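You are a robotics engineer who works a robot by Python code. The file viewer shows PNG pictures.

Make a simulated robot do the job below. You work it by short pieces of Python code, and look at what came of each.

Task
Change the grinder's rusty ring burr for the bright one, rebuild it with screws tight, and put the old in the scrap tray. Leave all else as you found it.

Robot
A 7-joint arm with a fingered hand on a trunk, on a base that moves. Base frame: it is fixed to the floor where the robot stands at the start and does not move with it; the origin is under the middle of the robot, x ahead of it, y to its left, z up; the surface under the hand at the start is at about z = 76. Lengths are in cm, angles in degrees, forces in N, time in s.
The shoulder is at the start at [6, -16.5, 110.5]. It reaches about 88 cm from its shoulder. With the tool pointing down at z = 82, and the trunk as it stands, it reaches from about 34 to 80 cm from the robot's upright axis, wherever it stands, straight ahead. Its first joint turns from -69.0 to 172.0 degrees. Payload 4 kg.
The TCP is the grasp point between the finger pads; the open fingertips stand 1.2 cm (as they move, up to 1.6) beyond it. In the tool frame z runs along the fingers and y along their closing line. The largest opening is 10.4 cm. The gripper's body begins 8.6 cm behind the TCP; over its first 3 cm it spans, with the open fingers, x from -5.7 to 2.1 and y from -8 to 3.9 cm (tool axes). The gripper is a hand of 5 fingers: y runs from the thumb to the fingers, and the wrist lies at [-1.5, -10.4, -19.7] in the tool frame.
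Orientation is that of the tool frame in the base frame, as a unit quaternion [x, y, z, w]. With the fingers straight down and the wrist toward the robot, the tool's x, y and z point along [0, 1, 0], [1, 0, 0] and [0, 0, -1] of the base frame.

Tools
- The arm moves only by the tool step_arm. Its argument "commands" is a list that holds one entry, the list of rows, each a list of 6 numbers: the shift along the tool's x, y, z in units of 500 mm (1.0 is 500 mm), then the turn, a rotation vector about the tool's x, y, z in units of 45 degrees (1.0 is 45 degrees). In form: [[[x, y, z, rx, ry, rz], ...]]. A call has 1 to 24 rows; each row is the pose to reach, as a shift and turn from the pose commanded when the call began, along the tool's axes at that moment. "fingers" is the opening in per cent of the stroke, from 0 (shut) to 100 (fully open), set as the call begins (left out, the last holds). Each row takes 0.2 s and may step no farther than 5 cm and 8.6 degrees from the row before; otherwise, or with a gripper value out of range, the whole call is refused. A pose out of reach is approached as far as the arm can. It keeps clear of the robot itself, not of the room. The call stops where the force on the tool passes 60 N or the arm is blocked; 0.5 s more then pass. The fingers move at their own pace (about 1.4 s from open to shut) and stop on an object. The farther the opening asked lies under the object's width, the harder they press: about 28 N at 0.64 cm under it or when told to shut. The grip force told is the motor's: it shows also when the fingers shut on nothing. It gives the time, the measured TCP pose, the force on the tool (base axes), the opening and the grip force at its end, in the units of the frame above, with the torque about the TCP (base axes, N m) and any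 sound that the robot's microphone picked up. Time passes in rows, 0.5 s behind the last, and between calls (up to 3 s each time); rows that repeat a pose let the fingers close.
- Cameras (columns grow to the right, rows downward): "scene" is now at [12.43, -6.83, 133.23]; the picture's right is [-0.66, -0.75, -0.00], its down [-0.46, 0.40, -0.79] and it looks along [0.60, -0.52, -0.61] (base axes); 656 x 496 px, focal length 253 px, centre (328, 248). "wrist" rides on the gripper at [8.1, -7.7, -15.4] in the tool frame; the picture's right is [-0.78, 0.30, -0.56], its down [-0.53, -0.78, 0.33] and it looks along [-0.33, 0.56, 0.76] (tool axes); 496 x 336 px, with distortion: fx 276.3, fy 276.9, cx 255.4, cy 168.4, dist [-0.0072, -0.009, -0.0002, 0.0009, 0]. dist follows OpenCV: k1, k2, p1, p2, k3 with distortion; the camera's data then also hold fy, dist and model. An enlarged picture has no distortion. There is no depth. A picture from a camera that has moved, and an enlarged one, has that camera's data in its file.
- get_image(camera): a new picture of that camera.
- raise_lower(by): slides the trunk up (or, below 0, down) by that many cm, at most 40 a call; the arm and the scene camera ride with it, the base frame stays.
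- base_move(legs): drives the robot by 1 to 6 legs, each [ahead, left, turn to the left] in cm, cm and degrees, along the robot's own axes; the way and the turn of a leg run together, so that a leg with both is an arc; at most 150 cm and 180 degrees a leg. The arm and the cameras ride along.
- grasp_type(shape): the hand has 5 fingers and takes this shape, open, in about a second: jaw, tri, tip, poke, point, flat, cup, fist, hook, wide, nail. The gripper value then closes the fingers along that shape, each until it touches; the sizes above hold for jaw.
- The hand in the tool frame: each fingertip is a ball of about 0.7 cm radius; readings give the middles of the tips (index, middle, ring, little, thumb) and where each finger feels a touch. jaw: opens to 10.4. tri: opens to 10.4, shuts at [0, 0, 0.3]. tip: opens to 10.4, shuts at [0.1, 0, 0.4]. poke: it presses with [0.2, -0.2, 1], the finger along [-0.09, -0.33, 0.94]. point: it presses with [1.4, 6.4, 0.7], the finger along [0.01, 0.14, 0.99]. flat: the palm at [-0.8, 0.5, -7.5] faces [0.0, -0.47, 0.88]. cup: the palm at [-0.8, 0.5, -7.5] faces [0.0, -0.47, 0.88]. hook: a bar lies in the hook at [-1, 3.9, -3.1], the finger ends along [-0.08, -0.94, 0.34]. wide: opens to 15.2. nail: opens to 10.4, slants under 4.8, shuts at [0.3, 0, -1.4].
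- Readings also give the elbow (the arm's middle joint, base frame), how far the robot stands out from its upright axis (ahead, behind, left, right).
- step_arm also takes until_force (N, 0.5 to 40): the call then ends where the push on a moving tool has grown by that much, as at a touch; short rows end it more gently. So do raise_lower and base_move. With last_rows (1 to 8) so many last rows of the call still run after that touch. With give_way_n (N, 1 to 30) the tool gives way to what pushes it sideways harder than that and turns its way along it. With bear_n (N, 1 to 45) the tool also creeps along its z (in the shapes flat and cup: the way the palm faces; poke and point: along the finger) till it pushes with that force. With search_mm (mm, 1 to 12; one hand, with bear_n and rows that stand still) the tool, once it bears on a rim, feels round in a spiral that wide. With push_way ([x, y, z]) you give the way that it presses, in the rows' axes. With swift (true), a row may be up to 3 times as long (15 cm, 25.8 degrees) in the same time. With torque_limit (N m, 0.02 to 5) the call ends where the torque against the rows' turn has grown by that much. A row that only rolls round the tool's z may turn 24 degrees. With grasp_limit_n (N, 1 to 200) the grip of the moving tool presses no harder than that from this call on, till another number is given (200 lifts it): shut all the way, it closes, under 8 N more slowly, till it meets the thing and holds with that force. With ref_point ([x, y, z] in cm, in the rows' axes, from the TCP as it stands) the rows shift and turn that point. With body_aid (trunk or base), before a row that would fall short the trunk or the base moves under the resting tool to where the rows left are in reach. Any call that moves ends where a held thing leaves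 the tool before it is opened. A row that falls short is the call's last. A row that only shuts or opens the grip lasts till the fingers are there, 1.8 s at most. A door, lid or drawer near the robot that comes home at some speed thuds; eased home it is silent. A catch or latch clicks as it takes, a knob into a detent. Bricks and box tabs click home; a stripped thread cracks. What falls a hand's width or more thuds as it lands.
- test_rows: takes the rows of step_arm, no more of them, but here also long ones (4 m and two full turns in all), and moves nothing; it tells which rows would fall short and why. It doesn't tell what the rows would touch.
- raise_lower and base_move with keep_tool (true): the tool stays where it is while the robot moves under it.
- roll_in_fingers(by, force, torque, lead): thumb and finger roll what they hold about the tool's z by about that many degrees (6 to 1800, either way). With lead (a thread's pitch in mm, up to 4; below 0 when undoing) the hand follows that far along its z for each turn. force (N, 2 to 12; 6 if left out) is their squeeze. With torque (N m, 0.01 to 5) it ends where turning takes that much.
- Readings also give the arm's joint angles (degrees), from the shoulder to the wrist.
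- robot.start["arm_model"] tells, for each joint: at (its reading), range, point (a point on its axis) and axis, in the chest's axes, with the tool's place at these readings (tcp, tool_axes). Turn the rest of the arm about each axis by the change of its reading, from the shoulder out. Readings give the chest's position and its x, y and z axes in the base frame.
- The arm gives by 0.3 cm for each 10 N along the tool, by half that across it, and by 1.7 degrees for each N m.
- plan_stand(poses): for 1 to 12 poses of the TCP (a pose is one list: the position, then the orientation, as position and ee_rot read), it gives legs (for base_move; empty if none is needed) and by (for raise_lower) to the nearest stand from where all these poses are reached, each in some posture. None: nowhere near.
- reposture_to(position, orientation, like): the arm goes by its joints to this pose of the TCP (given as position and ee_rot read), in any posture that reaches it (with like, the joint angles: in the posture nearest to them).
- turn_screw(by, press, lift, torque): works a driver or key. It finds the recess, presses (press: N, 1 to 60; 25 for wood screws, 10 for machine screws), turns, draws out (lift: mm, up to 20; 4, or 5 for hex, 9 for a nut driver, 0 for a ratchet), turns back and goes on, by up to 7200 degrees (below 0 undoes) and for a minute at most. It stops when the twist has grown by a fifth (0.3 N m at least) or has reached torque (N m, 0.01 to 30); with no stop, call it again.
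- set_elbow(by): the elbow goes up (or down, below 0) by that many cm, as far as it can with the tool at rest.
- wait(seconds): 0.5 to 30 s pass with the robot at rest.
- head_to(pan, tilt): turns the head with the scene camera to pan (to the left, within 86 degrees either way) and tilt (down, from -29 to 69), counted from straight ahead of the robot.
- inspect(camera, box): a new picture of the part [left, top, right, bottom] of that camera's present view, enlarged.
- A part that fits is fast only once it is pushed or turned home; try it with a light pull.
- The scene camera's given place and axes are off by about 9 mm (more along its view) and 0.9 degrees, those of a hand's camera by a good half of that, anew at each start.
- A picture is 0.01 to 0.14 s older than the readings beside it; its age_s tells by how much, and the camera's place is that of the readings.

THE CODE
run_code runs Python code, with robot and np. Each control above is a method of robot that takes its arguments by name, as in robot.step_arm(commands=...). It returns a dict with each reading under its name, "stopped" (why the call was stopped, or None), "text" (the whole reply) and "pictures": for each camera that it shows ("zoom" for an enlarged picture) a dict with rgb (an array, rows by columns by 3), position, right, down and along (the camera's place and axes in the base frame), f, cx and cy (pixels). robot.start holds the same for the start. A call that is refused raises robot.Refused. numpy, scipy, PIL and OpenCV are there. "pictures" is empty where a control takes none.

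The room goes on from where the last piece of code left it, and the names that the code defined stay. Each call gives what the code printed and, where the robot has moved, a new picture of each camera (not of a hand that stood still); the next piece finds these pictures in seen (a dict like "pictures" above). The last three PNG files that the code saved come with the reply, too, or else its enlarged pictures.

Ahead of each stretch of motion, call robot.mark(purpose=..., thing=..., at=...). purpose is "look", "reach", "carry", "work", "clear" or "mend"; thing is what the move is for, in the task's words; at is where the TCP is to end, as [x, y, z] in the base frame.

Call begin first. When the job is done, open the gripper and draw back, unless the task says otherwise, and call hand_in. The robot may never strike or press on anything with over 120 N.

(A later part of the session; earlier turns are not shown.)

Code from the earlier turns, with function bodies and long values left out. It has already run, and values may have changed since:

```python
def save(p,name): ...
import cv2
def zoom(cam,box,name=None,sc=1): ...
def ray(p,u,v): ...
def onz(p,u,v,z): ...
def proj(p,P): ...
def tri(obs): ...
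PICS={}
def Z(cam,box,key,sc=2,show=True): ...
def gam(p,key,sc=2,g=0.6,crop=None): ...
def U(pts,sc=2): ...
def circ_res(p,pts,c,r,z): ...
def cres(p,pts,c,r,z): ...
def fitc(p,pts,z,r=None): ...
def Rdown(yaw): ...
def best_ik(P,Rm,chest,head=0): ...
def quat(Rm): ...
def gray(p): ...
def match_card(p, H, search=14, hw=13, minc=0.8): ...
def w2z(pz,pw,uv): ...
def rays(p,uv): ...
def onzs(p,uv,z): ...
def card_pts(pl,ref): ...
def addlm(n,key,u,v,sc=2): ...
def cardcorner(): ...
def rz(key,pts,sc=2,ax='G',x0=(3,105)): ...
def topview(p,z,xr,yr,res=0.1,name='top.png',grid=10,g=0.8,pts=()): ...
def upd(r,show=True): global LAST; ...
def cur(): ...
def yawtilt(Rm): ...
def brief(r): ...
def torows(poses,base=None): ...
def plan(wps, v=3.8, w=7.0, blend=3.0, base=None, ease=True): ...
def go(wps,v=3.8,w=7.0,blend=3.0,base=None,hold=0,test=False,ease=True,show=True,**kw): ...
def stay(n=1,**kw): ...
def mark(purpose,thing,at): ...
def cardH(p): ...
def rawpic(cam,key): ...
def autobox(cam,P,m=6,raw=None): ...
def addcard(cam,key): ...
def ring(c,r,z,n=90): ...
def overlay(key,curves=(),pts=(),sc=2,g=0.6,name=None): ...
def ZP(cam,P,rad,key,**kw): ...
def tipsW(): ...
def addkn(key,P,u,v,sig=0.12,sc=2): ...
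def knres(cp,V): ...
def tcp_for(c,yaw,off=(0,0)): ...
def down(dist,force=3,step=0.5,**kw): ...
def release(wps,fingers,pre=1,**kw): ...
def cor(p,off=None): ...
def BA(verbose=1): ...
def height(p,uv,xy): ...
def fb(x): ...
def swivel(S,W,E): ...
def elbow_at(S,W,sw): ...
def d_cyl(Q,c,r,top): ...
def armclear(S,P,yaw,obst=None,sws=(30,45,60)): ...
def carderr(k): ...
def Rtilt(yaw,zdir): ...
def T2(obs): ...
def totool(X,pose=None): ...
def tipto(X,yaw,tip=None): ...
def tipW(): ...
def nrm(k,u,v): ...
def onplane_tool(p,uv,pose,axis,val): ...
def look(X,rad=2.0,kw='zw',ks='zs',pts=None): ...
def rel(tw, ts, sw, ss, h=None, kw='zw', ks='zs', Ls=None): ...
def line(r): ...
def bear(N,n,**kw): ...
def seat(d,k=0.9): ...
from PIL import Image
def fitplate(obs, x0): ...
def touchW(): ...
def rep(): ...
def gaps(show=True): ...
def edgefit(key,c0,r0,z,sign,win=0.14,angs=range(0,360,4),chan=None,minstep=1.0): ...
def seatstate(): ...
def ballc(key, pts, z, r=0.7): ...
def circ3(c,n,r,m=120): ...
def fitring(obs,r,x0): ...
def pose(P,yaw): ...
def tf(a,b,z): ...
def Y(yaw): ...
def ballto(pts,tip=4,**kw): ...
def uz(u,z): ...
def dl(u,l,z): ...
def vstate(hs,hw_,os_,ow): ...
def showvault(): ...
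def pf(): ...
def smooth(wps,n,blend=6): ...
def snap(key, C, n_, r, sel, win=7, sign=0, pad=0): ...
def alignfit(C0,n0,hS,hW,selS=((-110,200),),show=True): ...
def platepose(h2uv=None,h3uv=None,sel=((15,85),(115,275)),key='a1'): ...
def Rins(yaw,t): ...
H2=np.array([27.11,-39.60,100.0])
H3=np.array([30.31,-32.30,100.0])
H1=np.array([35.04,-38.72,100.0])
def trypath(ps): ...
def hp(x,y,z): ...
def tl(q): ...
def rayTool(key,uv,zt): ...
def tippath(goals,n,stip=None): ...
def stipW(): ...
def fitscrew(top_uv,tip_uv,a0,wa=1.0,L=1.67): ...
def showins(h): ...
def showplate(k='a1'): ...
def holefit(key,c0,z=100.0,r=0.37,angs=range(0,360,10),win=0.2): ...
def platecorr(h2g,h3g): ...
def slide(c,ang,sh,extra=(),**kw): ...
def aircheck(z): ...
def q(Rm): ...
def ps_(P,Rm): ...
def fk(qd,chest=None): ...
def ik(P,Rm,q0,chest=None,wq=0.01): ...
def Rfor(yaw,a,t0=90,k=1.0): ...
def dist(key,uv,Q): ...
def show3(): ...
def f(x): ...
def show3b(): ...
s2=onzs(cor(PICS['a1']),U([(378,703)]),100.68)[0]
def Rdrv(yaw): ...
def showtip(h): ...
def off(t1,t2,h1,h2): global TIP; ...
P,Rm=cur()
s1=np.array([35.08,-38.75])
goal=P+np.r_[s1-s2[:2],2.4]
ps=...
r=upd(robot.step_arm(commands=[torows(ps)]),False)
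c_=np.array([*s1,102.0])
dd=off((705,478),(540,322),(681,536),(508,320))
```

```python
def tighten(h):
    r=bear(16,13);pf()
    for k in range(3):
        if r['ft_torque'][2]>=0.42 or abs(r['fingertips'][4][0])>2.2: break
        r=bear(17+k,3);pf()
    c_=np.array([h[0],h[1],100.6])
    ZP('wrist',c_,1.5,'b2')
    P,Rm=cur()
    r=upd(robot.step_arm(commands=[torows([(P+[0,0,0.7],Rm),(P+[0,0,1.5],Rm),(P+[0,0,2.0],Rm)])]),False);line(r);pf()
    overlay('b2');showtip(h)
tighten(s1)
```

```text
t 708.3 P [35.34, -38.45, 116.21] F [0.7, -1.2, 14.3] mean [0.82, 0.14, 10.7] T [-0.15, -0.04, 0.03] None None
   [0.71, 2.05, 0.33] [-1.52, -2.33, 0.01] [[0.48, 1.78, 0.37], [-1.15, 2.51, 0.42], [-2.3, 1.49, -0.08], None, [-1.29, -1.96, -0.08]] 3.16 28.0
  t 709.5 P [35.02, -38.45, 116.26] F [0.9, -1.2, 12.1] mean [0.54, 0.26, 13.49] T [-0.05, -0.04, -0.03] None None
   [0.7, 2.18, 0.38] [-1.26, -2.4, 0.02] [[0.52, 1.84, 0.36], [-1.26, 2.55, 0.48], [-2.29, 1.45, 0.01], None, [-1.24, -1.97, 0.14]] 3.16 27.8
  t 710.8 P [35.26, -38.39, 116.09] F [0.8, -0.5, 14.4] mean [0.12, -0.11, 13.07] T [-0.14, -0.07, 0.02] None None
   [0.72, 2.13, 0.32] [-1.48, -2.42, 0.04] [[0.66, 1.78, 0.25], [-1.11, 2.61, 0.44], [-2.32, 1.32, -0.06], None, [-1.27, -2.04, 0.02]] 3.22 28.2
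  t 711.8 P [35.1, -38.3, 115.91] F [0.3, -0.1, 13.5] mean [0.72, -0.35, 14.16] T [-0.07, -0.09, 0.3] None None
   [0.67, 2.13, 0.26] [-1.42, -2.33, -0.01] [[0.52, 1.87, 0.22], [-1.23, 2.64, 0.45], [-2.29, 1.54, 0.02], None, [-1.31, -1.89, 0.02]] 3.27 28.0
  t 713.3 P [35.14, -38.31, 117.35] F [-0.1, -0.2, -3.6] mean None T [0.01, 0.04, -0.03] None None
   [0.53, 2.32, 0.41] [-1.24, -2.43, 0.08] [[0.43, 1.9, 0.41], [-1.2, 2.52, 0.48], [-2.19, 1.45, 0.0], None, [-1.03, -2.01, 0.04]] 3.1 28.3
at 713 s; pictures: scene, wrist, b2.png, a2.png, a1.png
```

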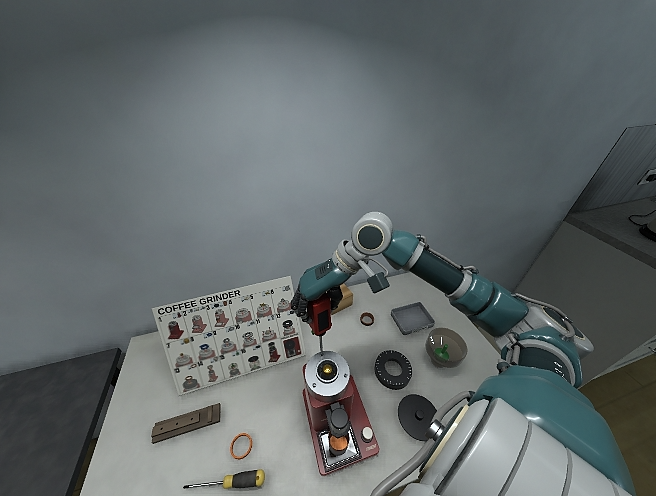

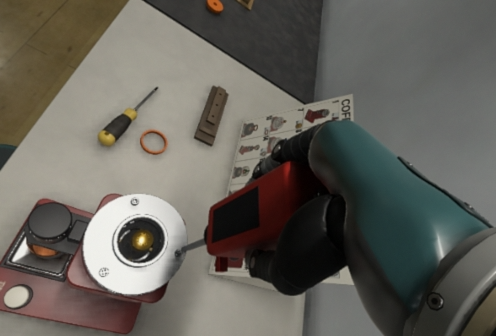

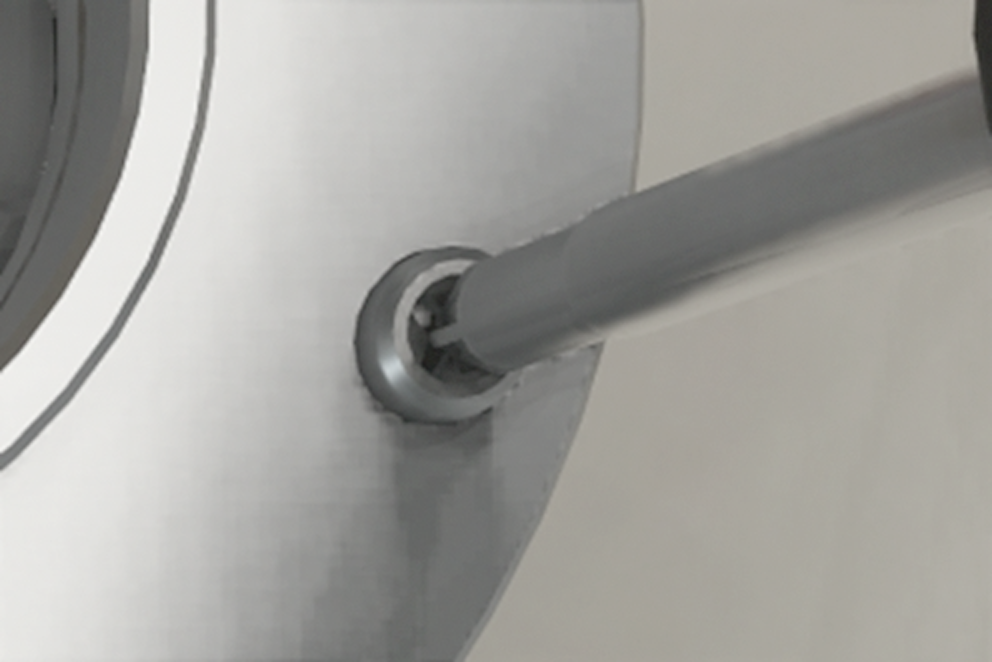

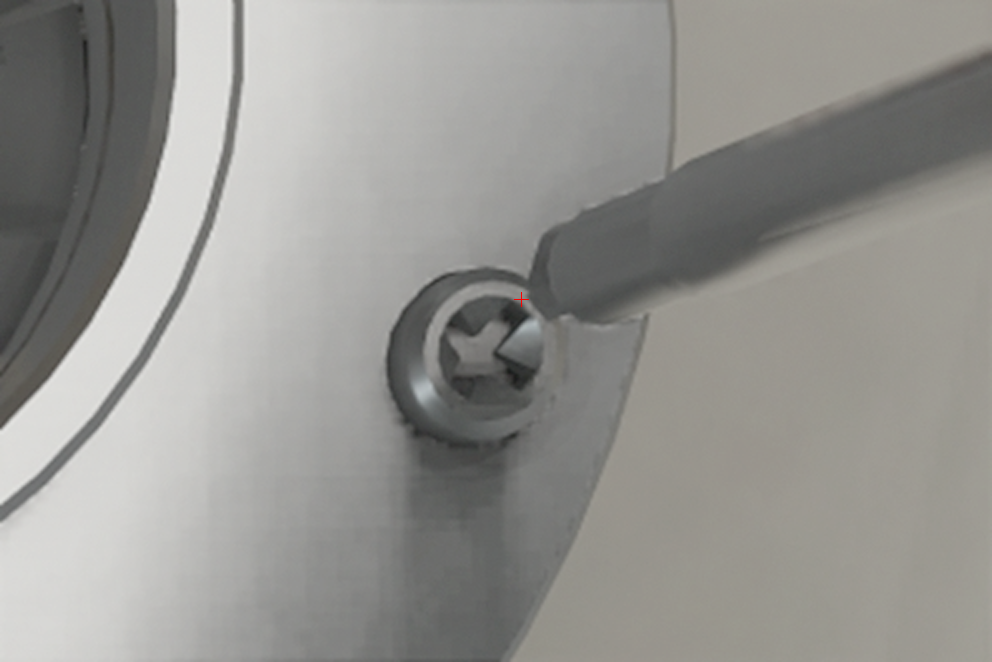

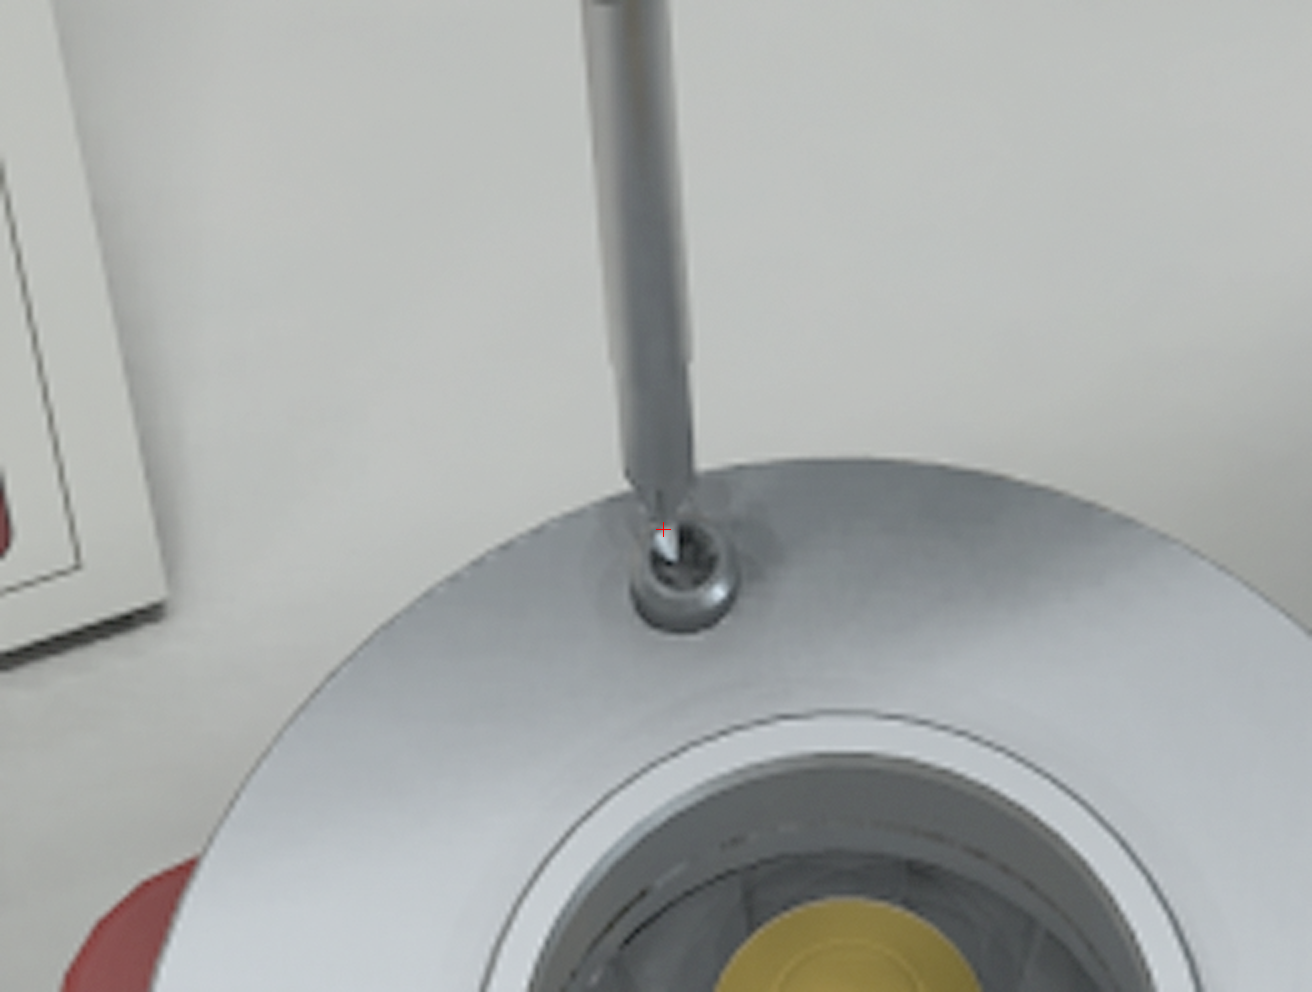

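```python
P,Rm=cur()
t_=T2([('a1',661,512),('a2',548,277)]);print(t_,(t_[0]-P)@Rm)
TIP=(t_[0]-P)@Rm
s3=np.array([30.32,-32.30])
z0=t_[0][2]
wps=[tipto([35.1,-38.0,z0+1.3],Rm),tipto([33.6,-34.6,z0+1.6],Rm),tipto([30.7,-32.5,z0+1.3],Rm),tipto([*s3,z0+0.4],Rm)]
ps=plan(wps,v=1.9,w=5,blend=1.0);ps+=[ps[-1]];t=trypath(ps);print(len(ps),t)
if t.startswith('every'):
    mark('reach','screw 3',ps[-1][0]-[0,0,1.0])
    r=upd(robot.step_arm(commands=[torows(ps)]),False);line(r);pf();print(r['joint angles'],r['elbow'],tipW())
    showtip(s3)
```

```text
(array([ 35.08, -38.52, 101.42]), [np.float64(0.031125843926697563), np.float64(0.03112584392669385)]) [-0.64 -0.27 15.92]
8 every row is in reach
  t 715.1 P [30.5, -32.11, 117.54] F [-0.8, -0.9, -3.2] mean None T [0.0, 0.03, -0.02] None None
   [0.71, 2.21, 0.43] [-1.6, -2.47, 0.01] [[0.44, 1.79, 0.41], [-1.15, 2.62, 0.45], [-2.25, 1.49, 0.01], None, [-1.39, -1.91, 0.02]] 3.01 28.1
[-8.0, 61.8, 14.6, 134.6, 87.9, -78.7, -20.4] [1.19, -57.49, 125.33] [ 30.48 -32.3  101.61]
at 715 s; pictures: scene, wrist, a2.png, a1.png
```

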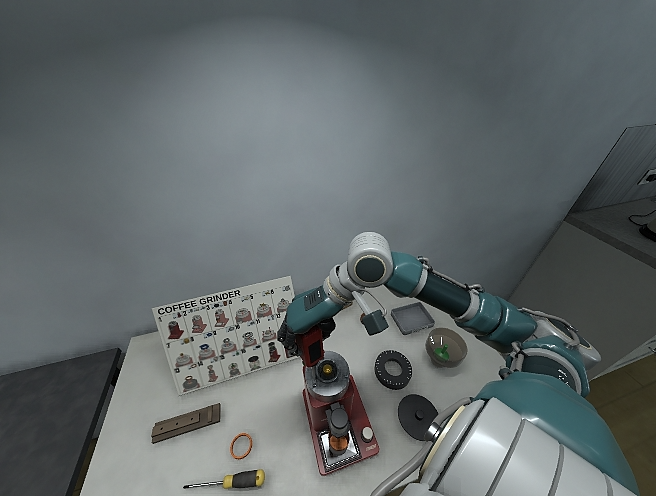

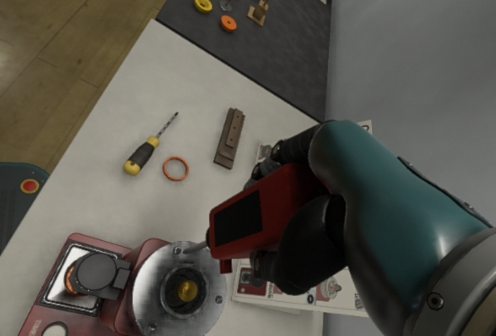

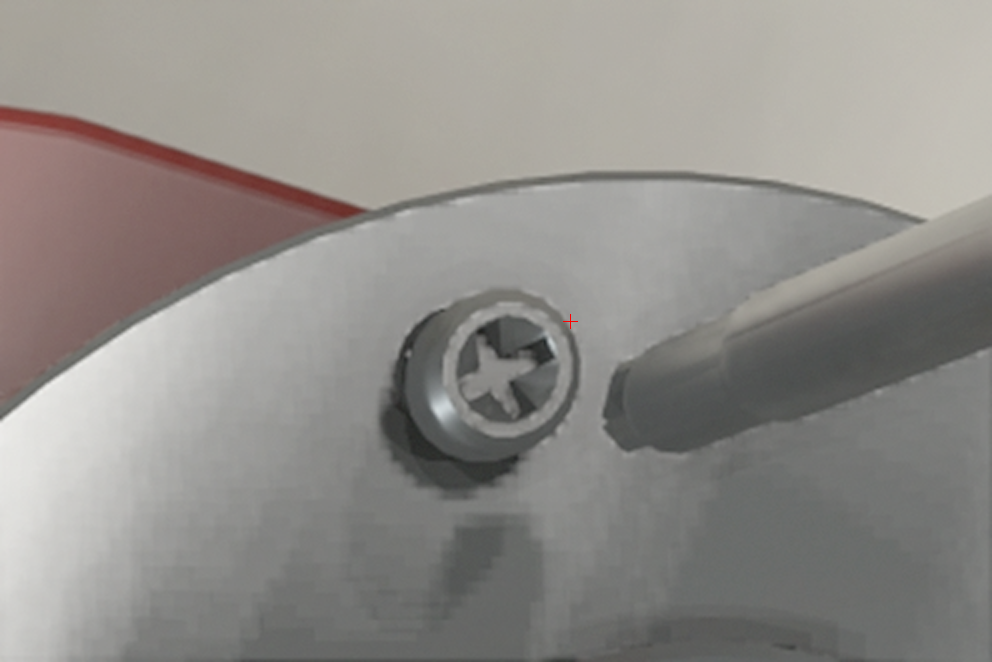

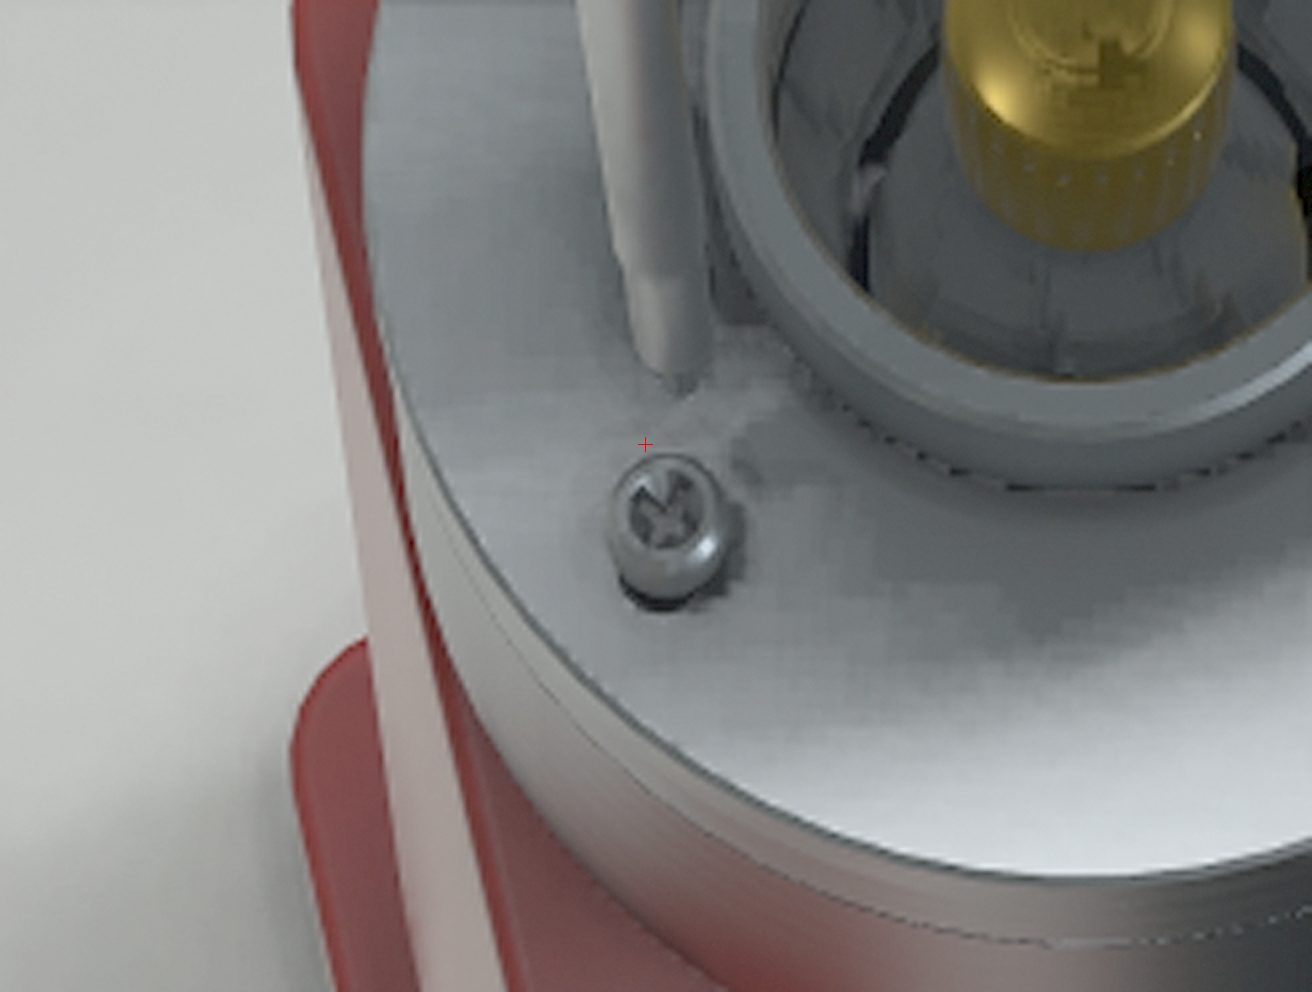

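```python
dd=off((681,385),(617,410),(664,511),(508,369))
assert np.abs(dd[:2]).max()<0.9
P,Rm=cur()
mark('work','screw 3',P+[dd[0],dd[1],-1.2])
ps=[(P+[dd[0]*0.5,dd[1]*0.5,-0.03],Rm),(P+[dd[0]*0.9,dd[1]*0.9,-0.1],Rm),(P+[dd[0]*0.9,dd[1]*0.9,-0.15],Rm)]
r=upd(robot.step_arm(commands=[torows(ps)]),False);line(r);pf();print(tipW())
showtip(s3)
```

```text
tip [ 30.71 -32.79 101.48] 0.026 [-1.1  -0.57 16.03] head [ 30.5  -32.4  100.34] 0.031 d [-0.22  0.38 -1.13]
  t 715.8 P [30.19, -31.8, 117.48] F [0.1, -0.1, -4.1] mean None T [0.02, 0.0, 0.0] None None
   [0.73, 2.14, 0.44] [-1.84, -2.29, -0.02] [[0.47, 1.7, 0.39], [-1.13, 2.66, 0.52], [-2.29, 1.55, 0.02], None, [-1.54, -1.86, 0.01]] 3.01 27.7
[ 30.4  -32.48 101.42]
at 716 s; pictures: scene, wrist, a2.png, a1.png
```

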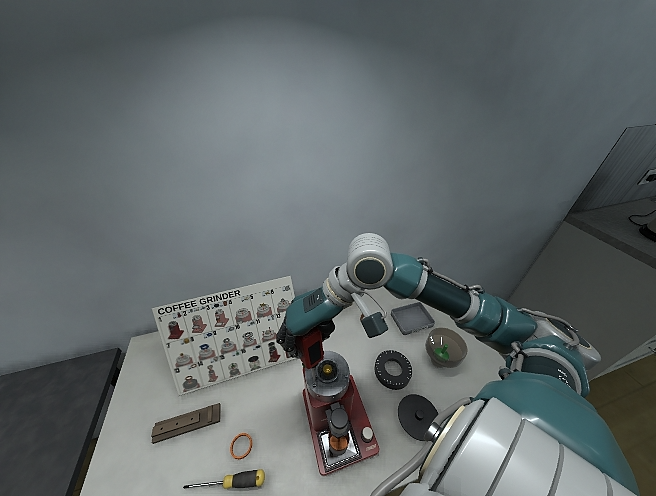

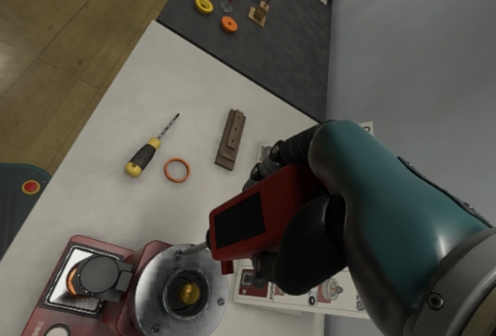

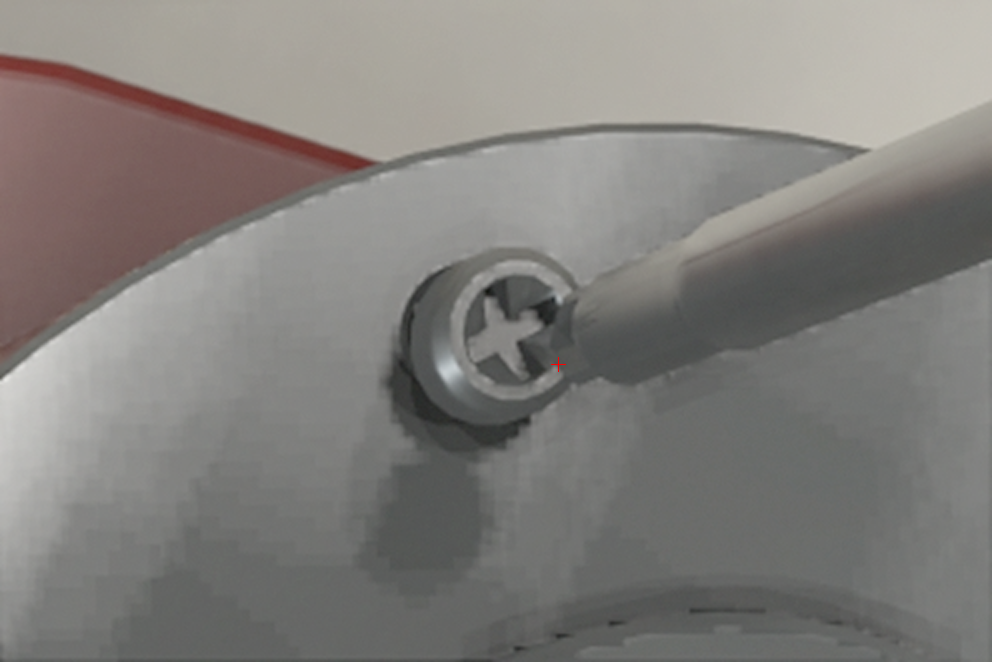

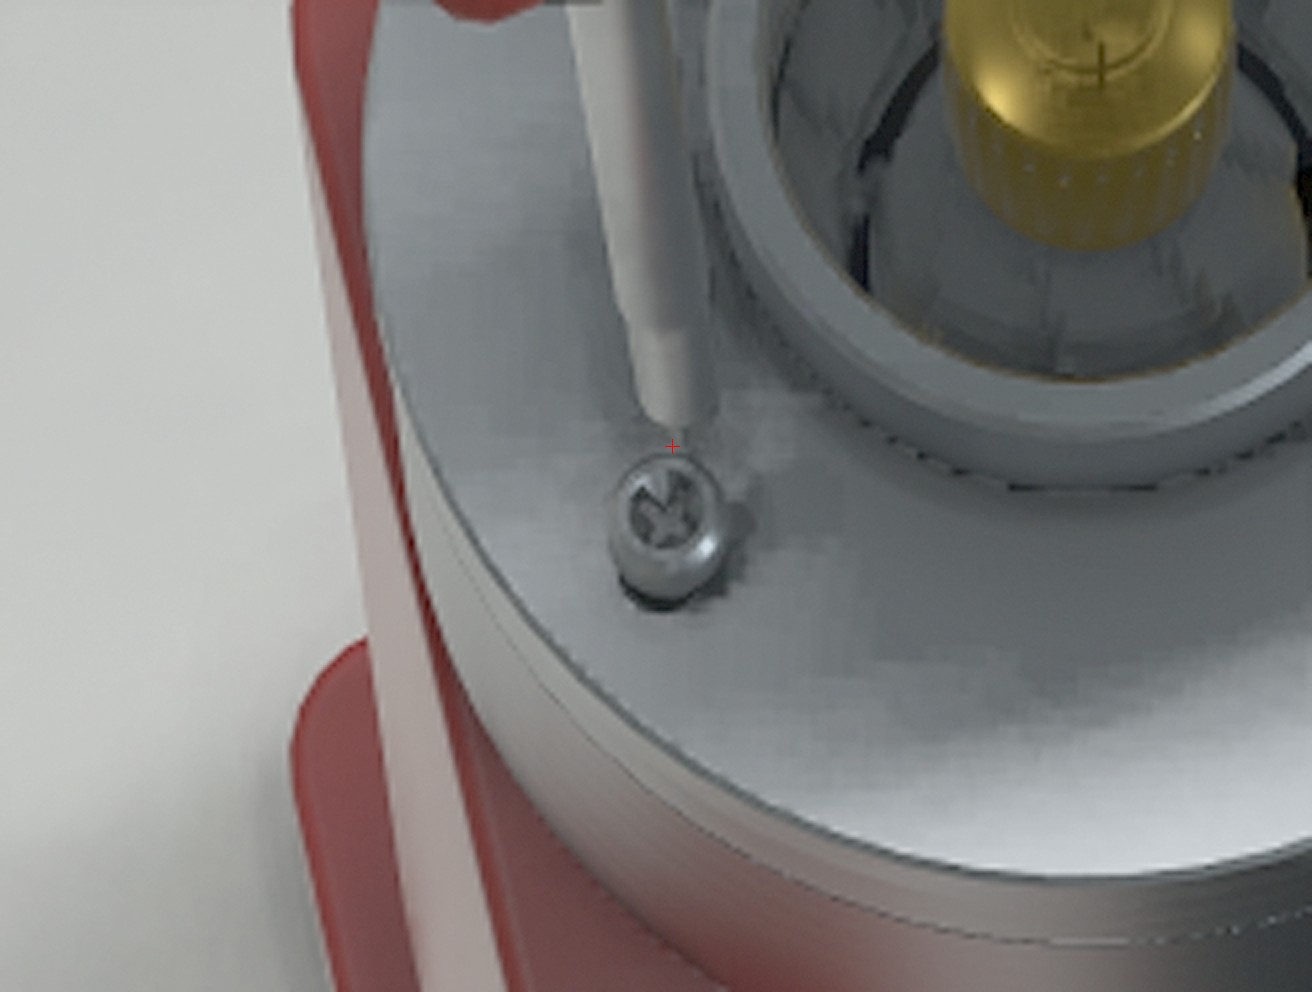

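```python
dd=off((686,440),(566,340),(664,512),(514,330))
assert np.abs(dd[:2]).max()<0.35
seat(np.array([dd[0],dd[1],-0.75]),k=0.85);pf();print(tipW())
showtip(s3)
```

```text
tip [ 30.16 -32.42 102.13] 0.048 [-0.84 -0.64 15.33] head [ 30.27 -32.25 101.  ] 0.047 d [ 0.11  0.17 -1.13]
  t 717.2 P [30.32, -31.72, 116.36] F [0.2, 0.4, 3.8] mean [0.66, 0.18, 4.6] T [0.0, -0.04, 0.0] None None
   [0.73, 2.14, 0.44] [-1.84, -2.29, -0.02] [[0.49, 1.7, 0.3], [-1.22, 2.66, 0.42], [-2.29, 1.52, 0.0], None, [-1.58, -1.91, -0.04]] 3.02 27.5
[ 30.33 -32.34 101.01]
at 718 s; pictures: scene, wrist, a2.png, a1.png
```

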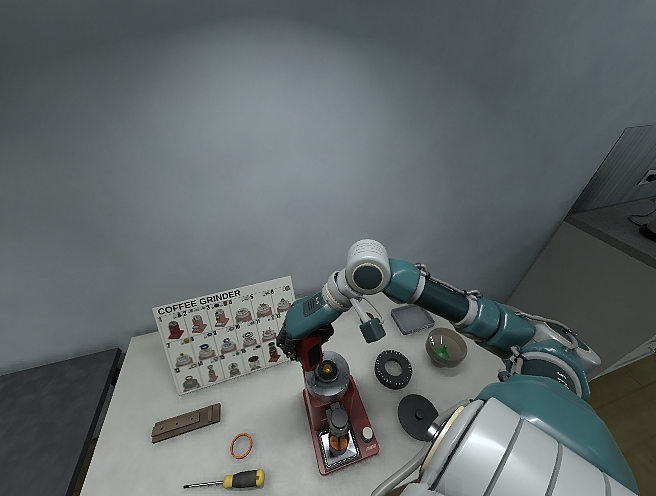

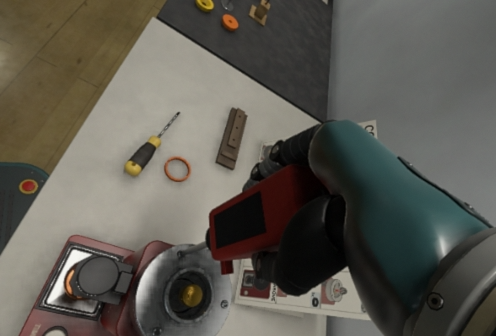

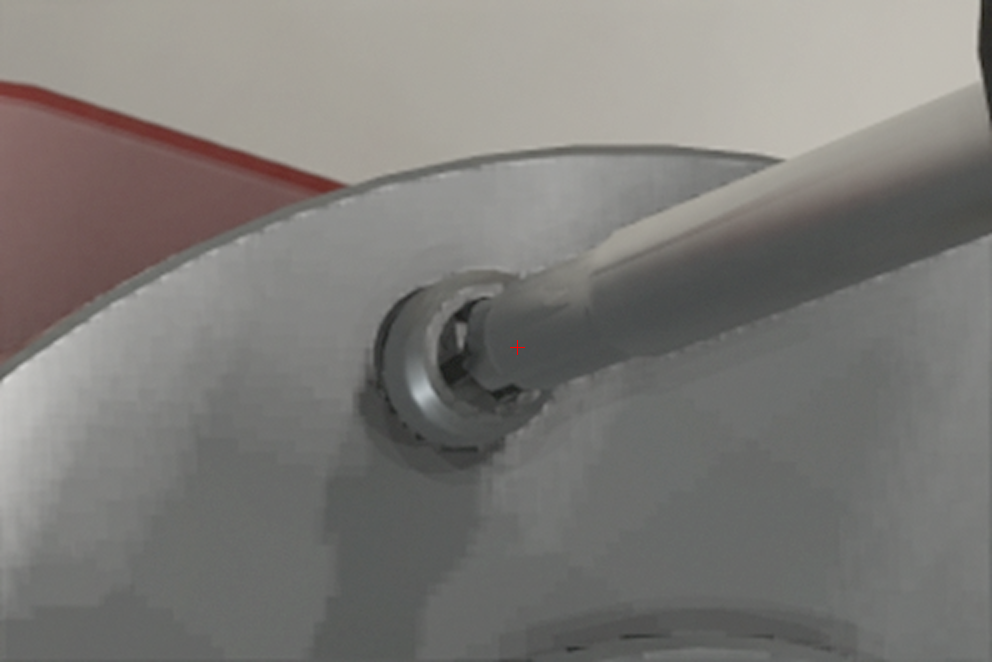

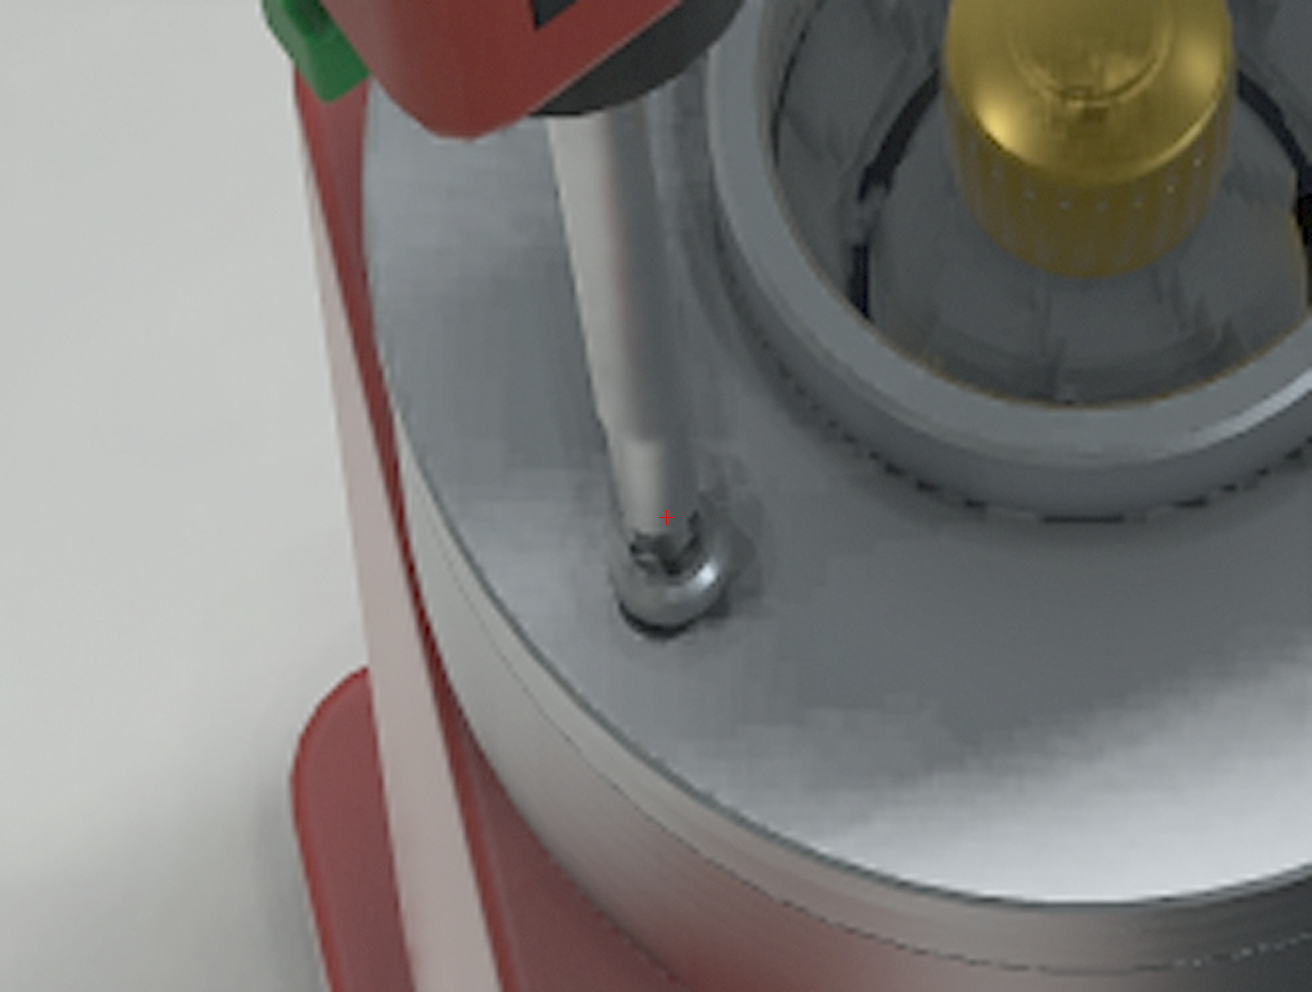

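```python
c_=np.array([s3[0],s3[1],100.6])
r=bear(16,15);pf();ZP('wrist',c_,1.5,'b1')
Tm=r['ft_torque'][2]
for k in range(3):
    if abs(r['fingertips'][4][0])>2.3 or (Tm>=0.28 and k>0): break
    r=bear(17,3);pf();Tm=max(Tm,r['ft_torque'][2])
ZP('wrist',c_,1.5,'b2')
P,Rm=cur()
r=upd(robot.step_arm(commands=[torows([(P+[0,0,0.7],Rm),(P+[0,0,1.5],Rm),(P+[0,0,2.2],Rm)])]),False);line(r);pf()
overlay('b1');overlay('b2');ZP('wrist',c_,1.5,'a2');overlay('a2')
```

```text
t 724.5 P [30.27, -31.55, 115.81] F [1.6, 0.1, 12.8] mean [0.74, 0.18, 10.63] T [-0.13, -0.13, 0.0] None None
   [0.64, 2.09, 0.37] [-1.94, -2.29, -0.07] [[0.54, 1.58, 0.3], [-1.07, 2.6, 0.46], [-2.29, 1.51, 0.01], None, [-1.74, -1.84, -0.07]] 3.14 28.3
  t 725.7 P [30.3, -31.7, 115.8] F [-0.5, 0.7, 13.3] mean [0.17, 0.18, 13.84] T [-0.09, -0.04, 0.4] None None
   [0.7, 2.14, 0.27] [-1.7, -2.29, -0.01] [[0.51, 1.62, 0.27], [-1.09, 2.61, 0.48], [-2.26, 1.48, -0.06], None, [-1.45, -1.96, 0.08]] 3.17 27.9
  t 727.1 P [30.26, -31.75, 117.38] F [-0.2, 0.4, -3.1] mean None T [0.0, 0.0, -0.03] None None
   [0.65, 2.35, 0.33] [-0.99, -2.43, 0.0] [[0.52, 2.01, 0.41], [-1.16, 2.53, 0.57], [-2.18, 1.42, -0.04], None, [-0.96, -1.98, 0.09]] 3.18 27.9
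at 727 s; pictures: scene, wrist, b1.png, b2.png, a2.png
```

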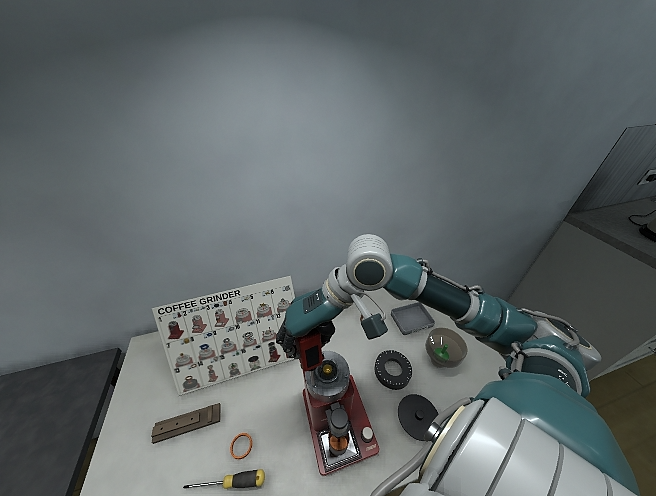

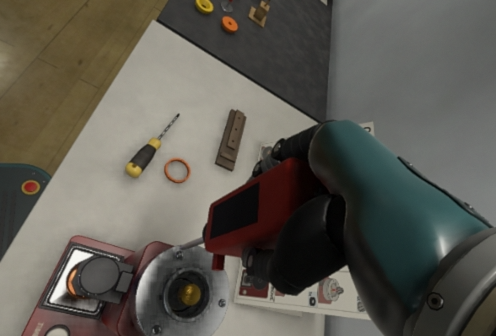

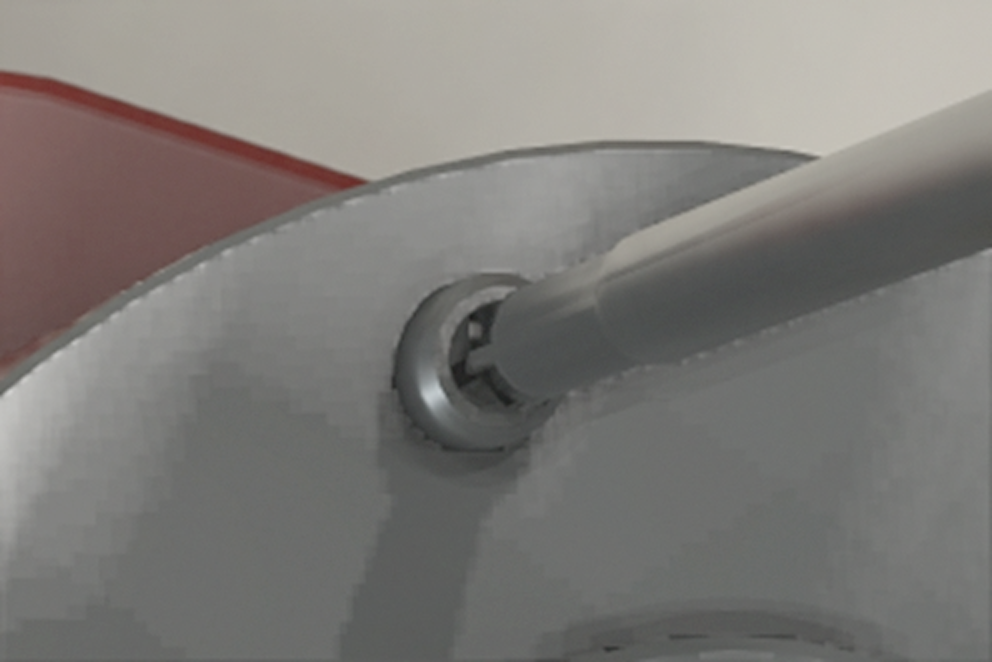

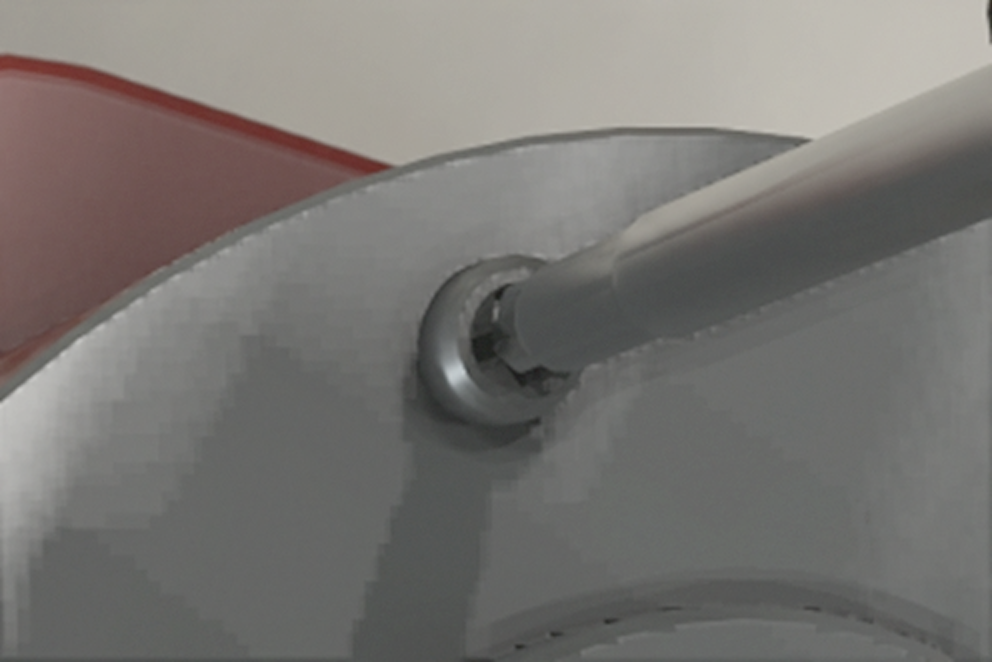

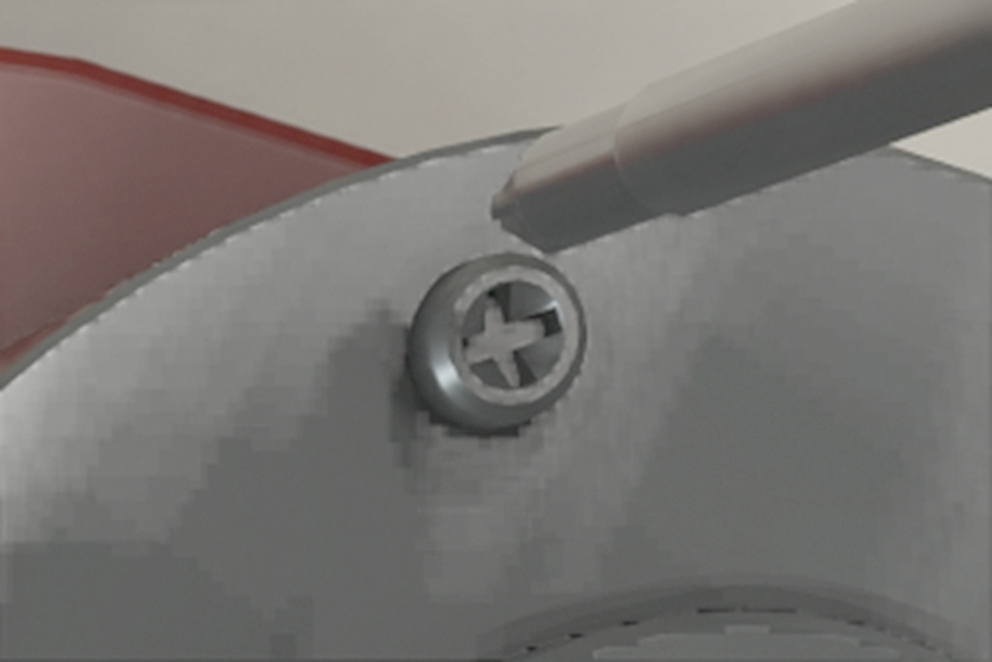

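```python
import os,glob
fs=sorted(glob.glob('*_zoom.png'),key=lambda s:int(s.split('_')[0]));print(len(fs),fs[:5],fs[-3:])
print([k for k in PICS.keys()])
print(os.getcwd(),len(os.listdir('.')),[f for f in os.listdir('.') if not f[0].isdigit()][:150])
```

```text
0 [] []
['s0_lid', 's0_col', 'w0_lid', 'c1', 'c2', 'c3', 'ref', 'w0_card', 's0_rack', 'w0_rack', 'S0', 'W0', '_tmp', 'w1_card', 's1_card', 'w1_lid', 'w1_rack', 's1_tips', 'z', 's2_card', 's3_drv', 's3_hop', 'w3_tray', 's4_hop', 'w4_card', 'w4_hop', 's4_rack', 'z2', 'hop_up_s', 'hop_up_w', 's5_col', 'hop_mid_s', 'hop_mid_w', 's6_hop', 'w6_hop', 'w7_hop', 's7_hop', 'w8_card', 'w8_col', 's9_pl', 's0_drv', 's9_burr', 's9_bar', 's10_col', 's10_card', 's11_card', 's11_pl', 'w11_drv', 's11_drv', 'w12_drv', 's12_drv', 'w13_pre', 'w13', 's13', 'w14', 's14', 's14_card', 'w15', 's15', 'w15_card', 'w16', 's16', 'zw', 'zs', 's17', 'w17', '_s', 's18', 'w19', 's19', 'w20', 's20', 's20c', 's1', 's2', 'w2', 's3', 'w3', 'w1', 'wt', 'zw2', 'zw_a', 'zs_a', 'tb', 'zg', 'zg0', 'zg1', 'pk_s', 'pk_w', 'zs2', 'zw3', 'zt', 'zi', 'a1', 'a2', 's', 'w', 'a3', 'a4', 'a5', 'b1', 'b2', 'b3']
/workdir/runs/start0 88 ['s3.png', 's18.png', 'w15.png', 'a1.png', 'w8_col.png', 's20c.png', 'now.json', 's10_col.png', 's0_rack.png', 'a5.png', '.link', 'w2.png', 'w3_tray.png', 'w17.png', 'a3.png', 'w0_lid.png', 'a2.png', 's3_hop.png', 's17.png', 's0_col.png', '.new', 'w19.png', 'zw2.png', 'zs2.png', 'a.png', 's9_burr.png', 'top.png', 'w4_hop.png', 's11_pl.png', '.mark', 'w14.png', 'c2.png', 'zw.png', 'c.png', 's20.png', 's.png', 'top2.png', 'sc.png', 'old.png', 'zg.png', 's3_drv.png', '.shown', 's2.png', 's12_drv.png', 's9_bar.png', 's1.png', 'strip.png', 'wt.png', 'z.png', 's9_pl.png', 'w1_rack.png', 'a0.png', 'w1_lid.png', 'w6_hop.png', 'b2.png', 'zg1.png',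 'w20.png', 'a4.png', 'zi.png', 'w0_card.png', 'wr.png', 's5_col.png', 'printed.txt', 'w0_rack.png', 'c1.png', 'w11_drv.png', 's15.png', 'zt.png', 'c3.png', 's14.png', 's6_hop.png', 'pics', 's7_hop.png', 'z2.png', 'b3.png', 'w12_drv.png', 'w3.png', 's0_lid.png', 'zs.png', 'b1.png', 's11_drv.png', 's19.png', 'w1.png', 's1_tips.png', 'w7_hop.png', 'zw3.png', 's4_rack.png', 'b.png']
at 727 s; pictures: none, as the robot has not moved
```

```python
def headstrip(keys,name,z=100.35):
    rows=[]
    for ks in keys:
        row=[]
        for k,h in zip(ks,(H1,H2,H3)):
            im=topview(cor(PICS[k]),z,(h[0]-1,h[0]+1),(h[1]-1,h[1]+1),res=0.005,name=None,grid=0,g=0.7)[:400,:400]
            row.append(im)
        rows.append(np.hstack(row))
    Image.fromarray(np.vstack(rows)).save(name)
for i,h in enumerate((H1,H2,H3)):
    ZP('scene',np.array([h[0],h[1],100.3]),1.0,'hs%d'%i)
    try: ZP('wrist',np.array([h[0],h[1],100.3]),1.0,'hw%d'%i)
    except Exception as ex: print(ex)
headstrip([['s11_pl']*3,['hs0','hs1','hs2'],['hw0','hw1','hw2']],'strip.png')
```

```text
at 727 s; pictures: strip.png
```

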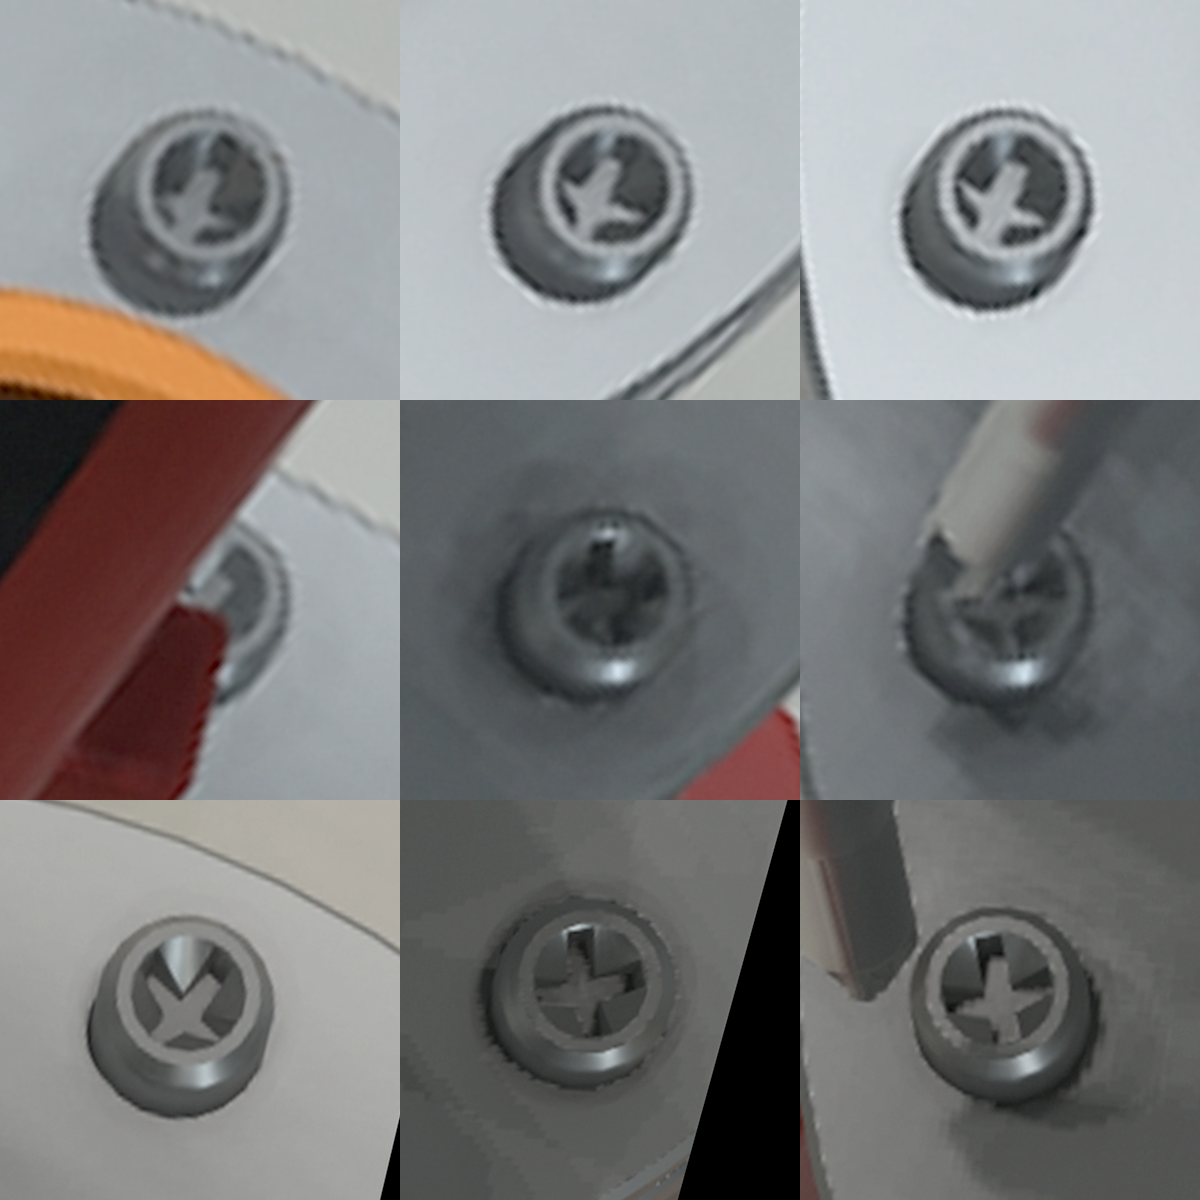

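```python
ks=['w13','s13','w14','s14','w15','s15','w16','s16','s17','w17','s18','s19','w19','s20','w20','s20c']
ims=[]
for k in ks:
    row=[]
    for h in (H1,H3):
        im=topview(cor(PICS[k]),100.35,(h[0]-1,h[0]+1),(h[1]-1,h[1]+1),res=0.01,name=None,grid=0,g=0.7)[:200,:200].copy()
        cv2.putText(im,k,(3,14),0,0.5,(255,255,0));row.append(im)
    ims.append(np.hstack(row))
while len(ims)%3: ims.append(np.zeros_like(ims[0]))
Image.fromarray(np.vstack([np.hstack(ims[i:i+3]) for i in range(0,len(ims),3)])).save('strip.png')
```

```text
at 727 s; pictures: strip.png
```

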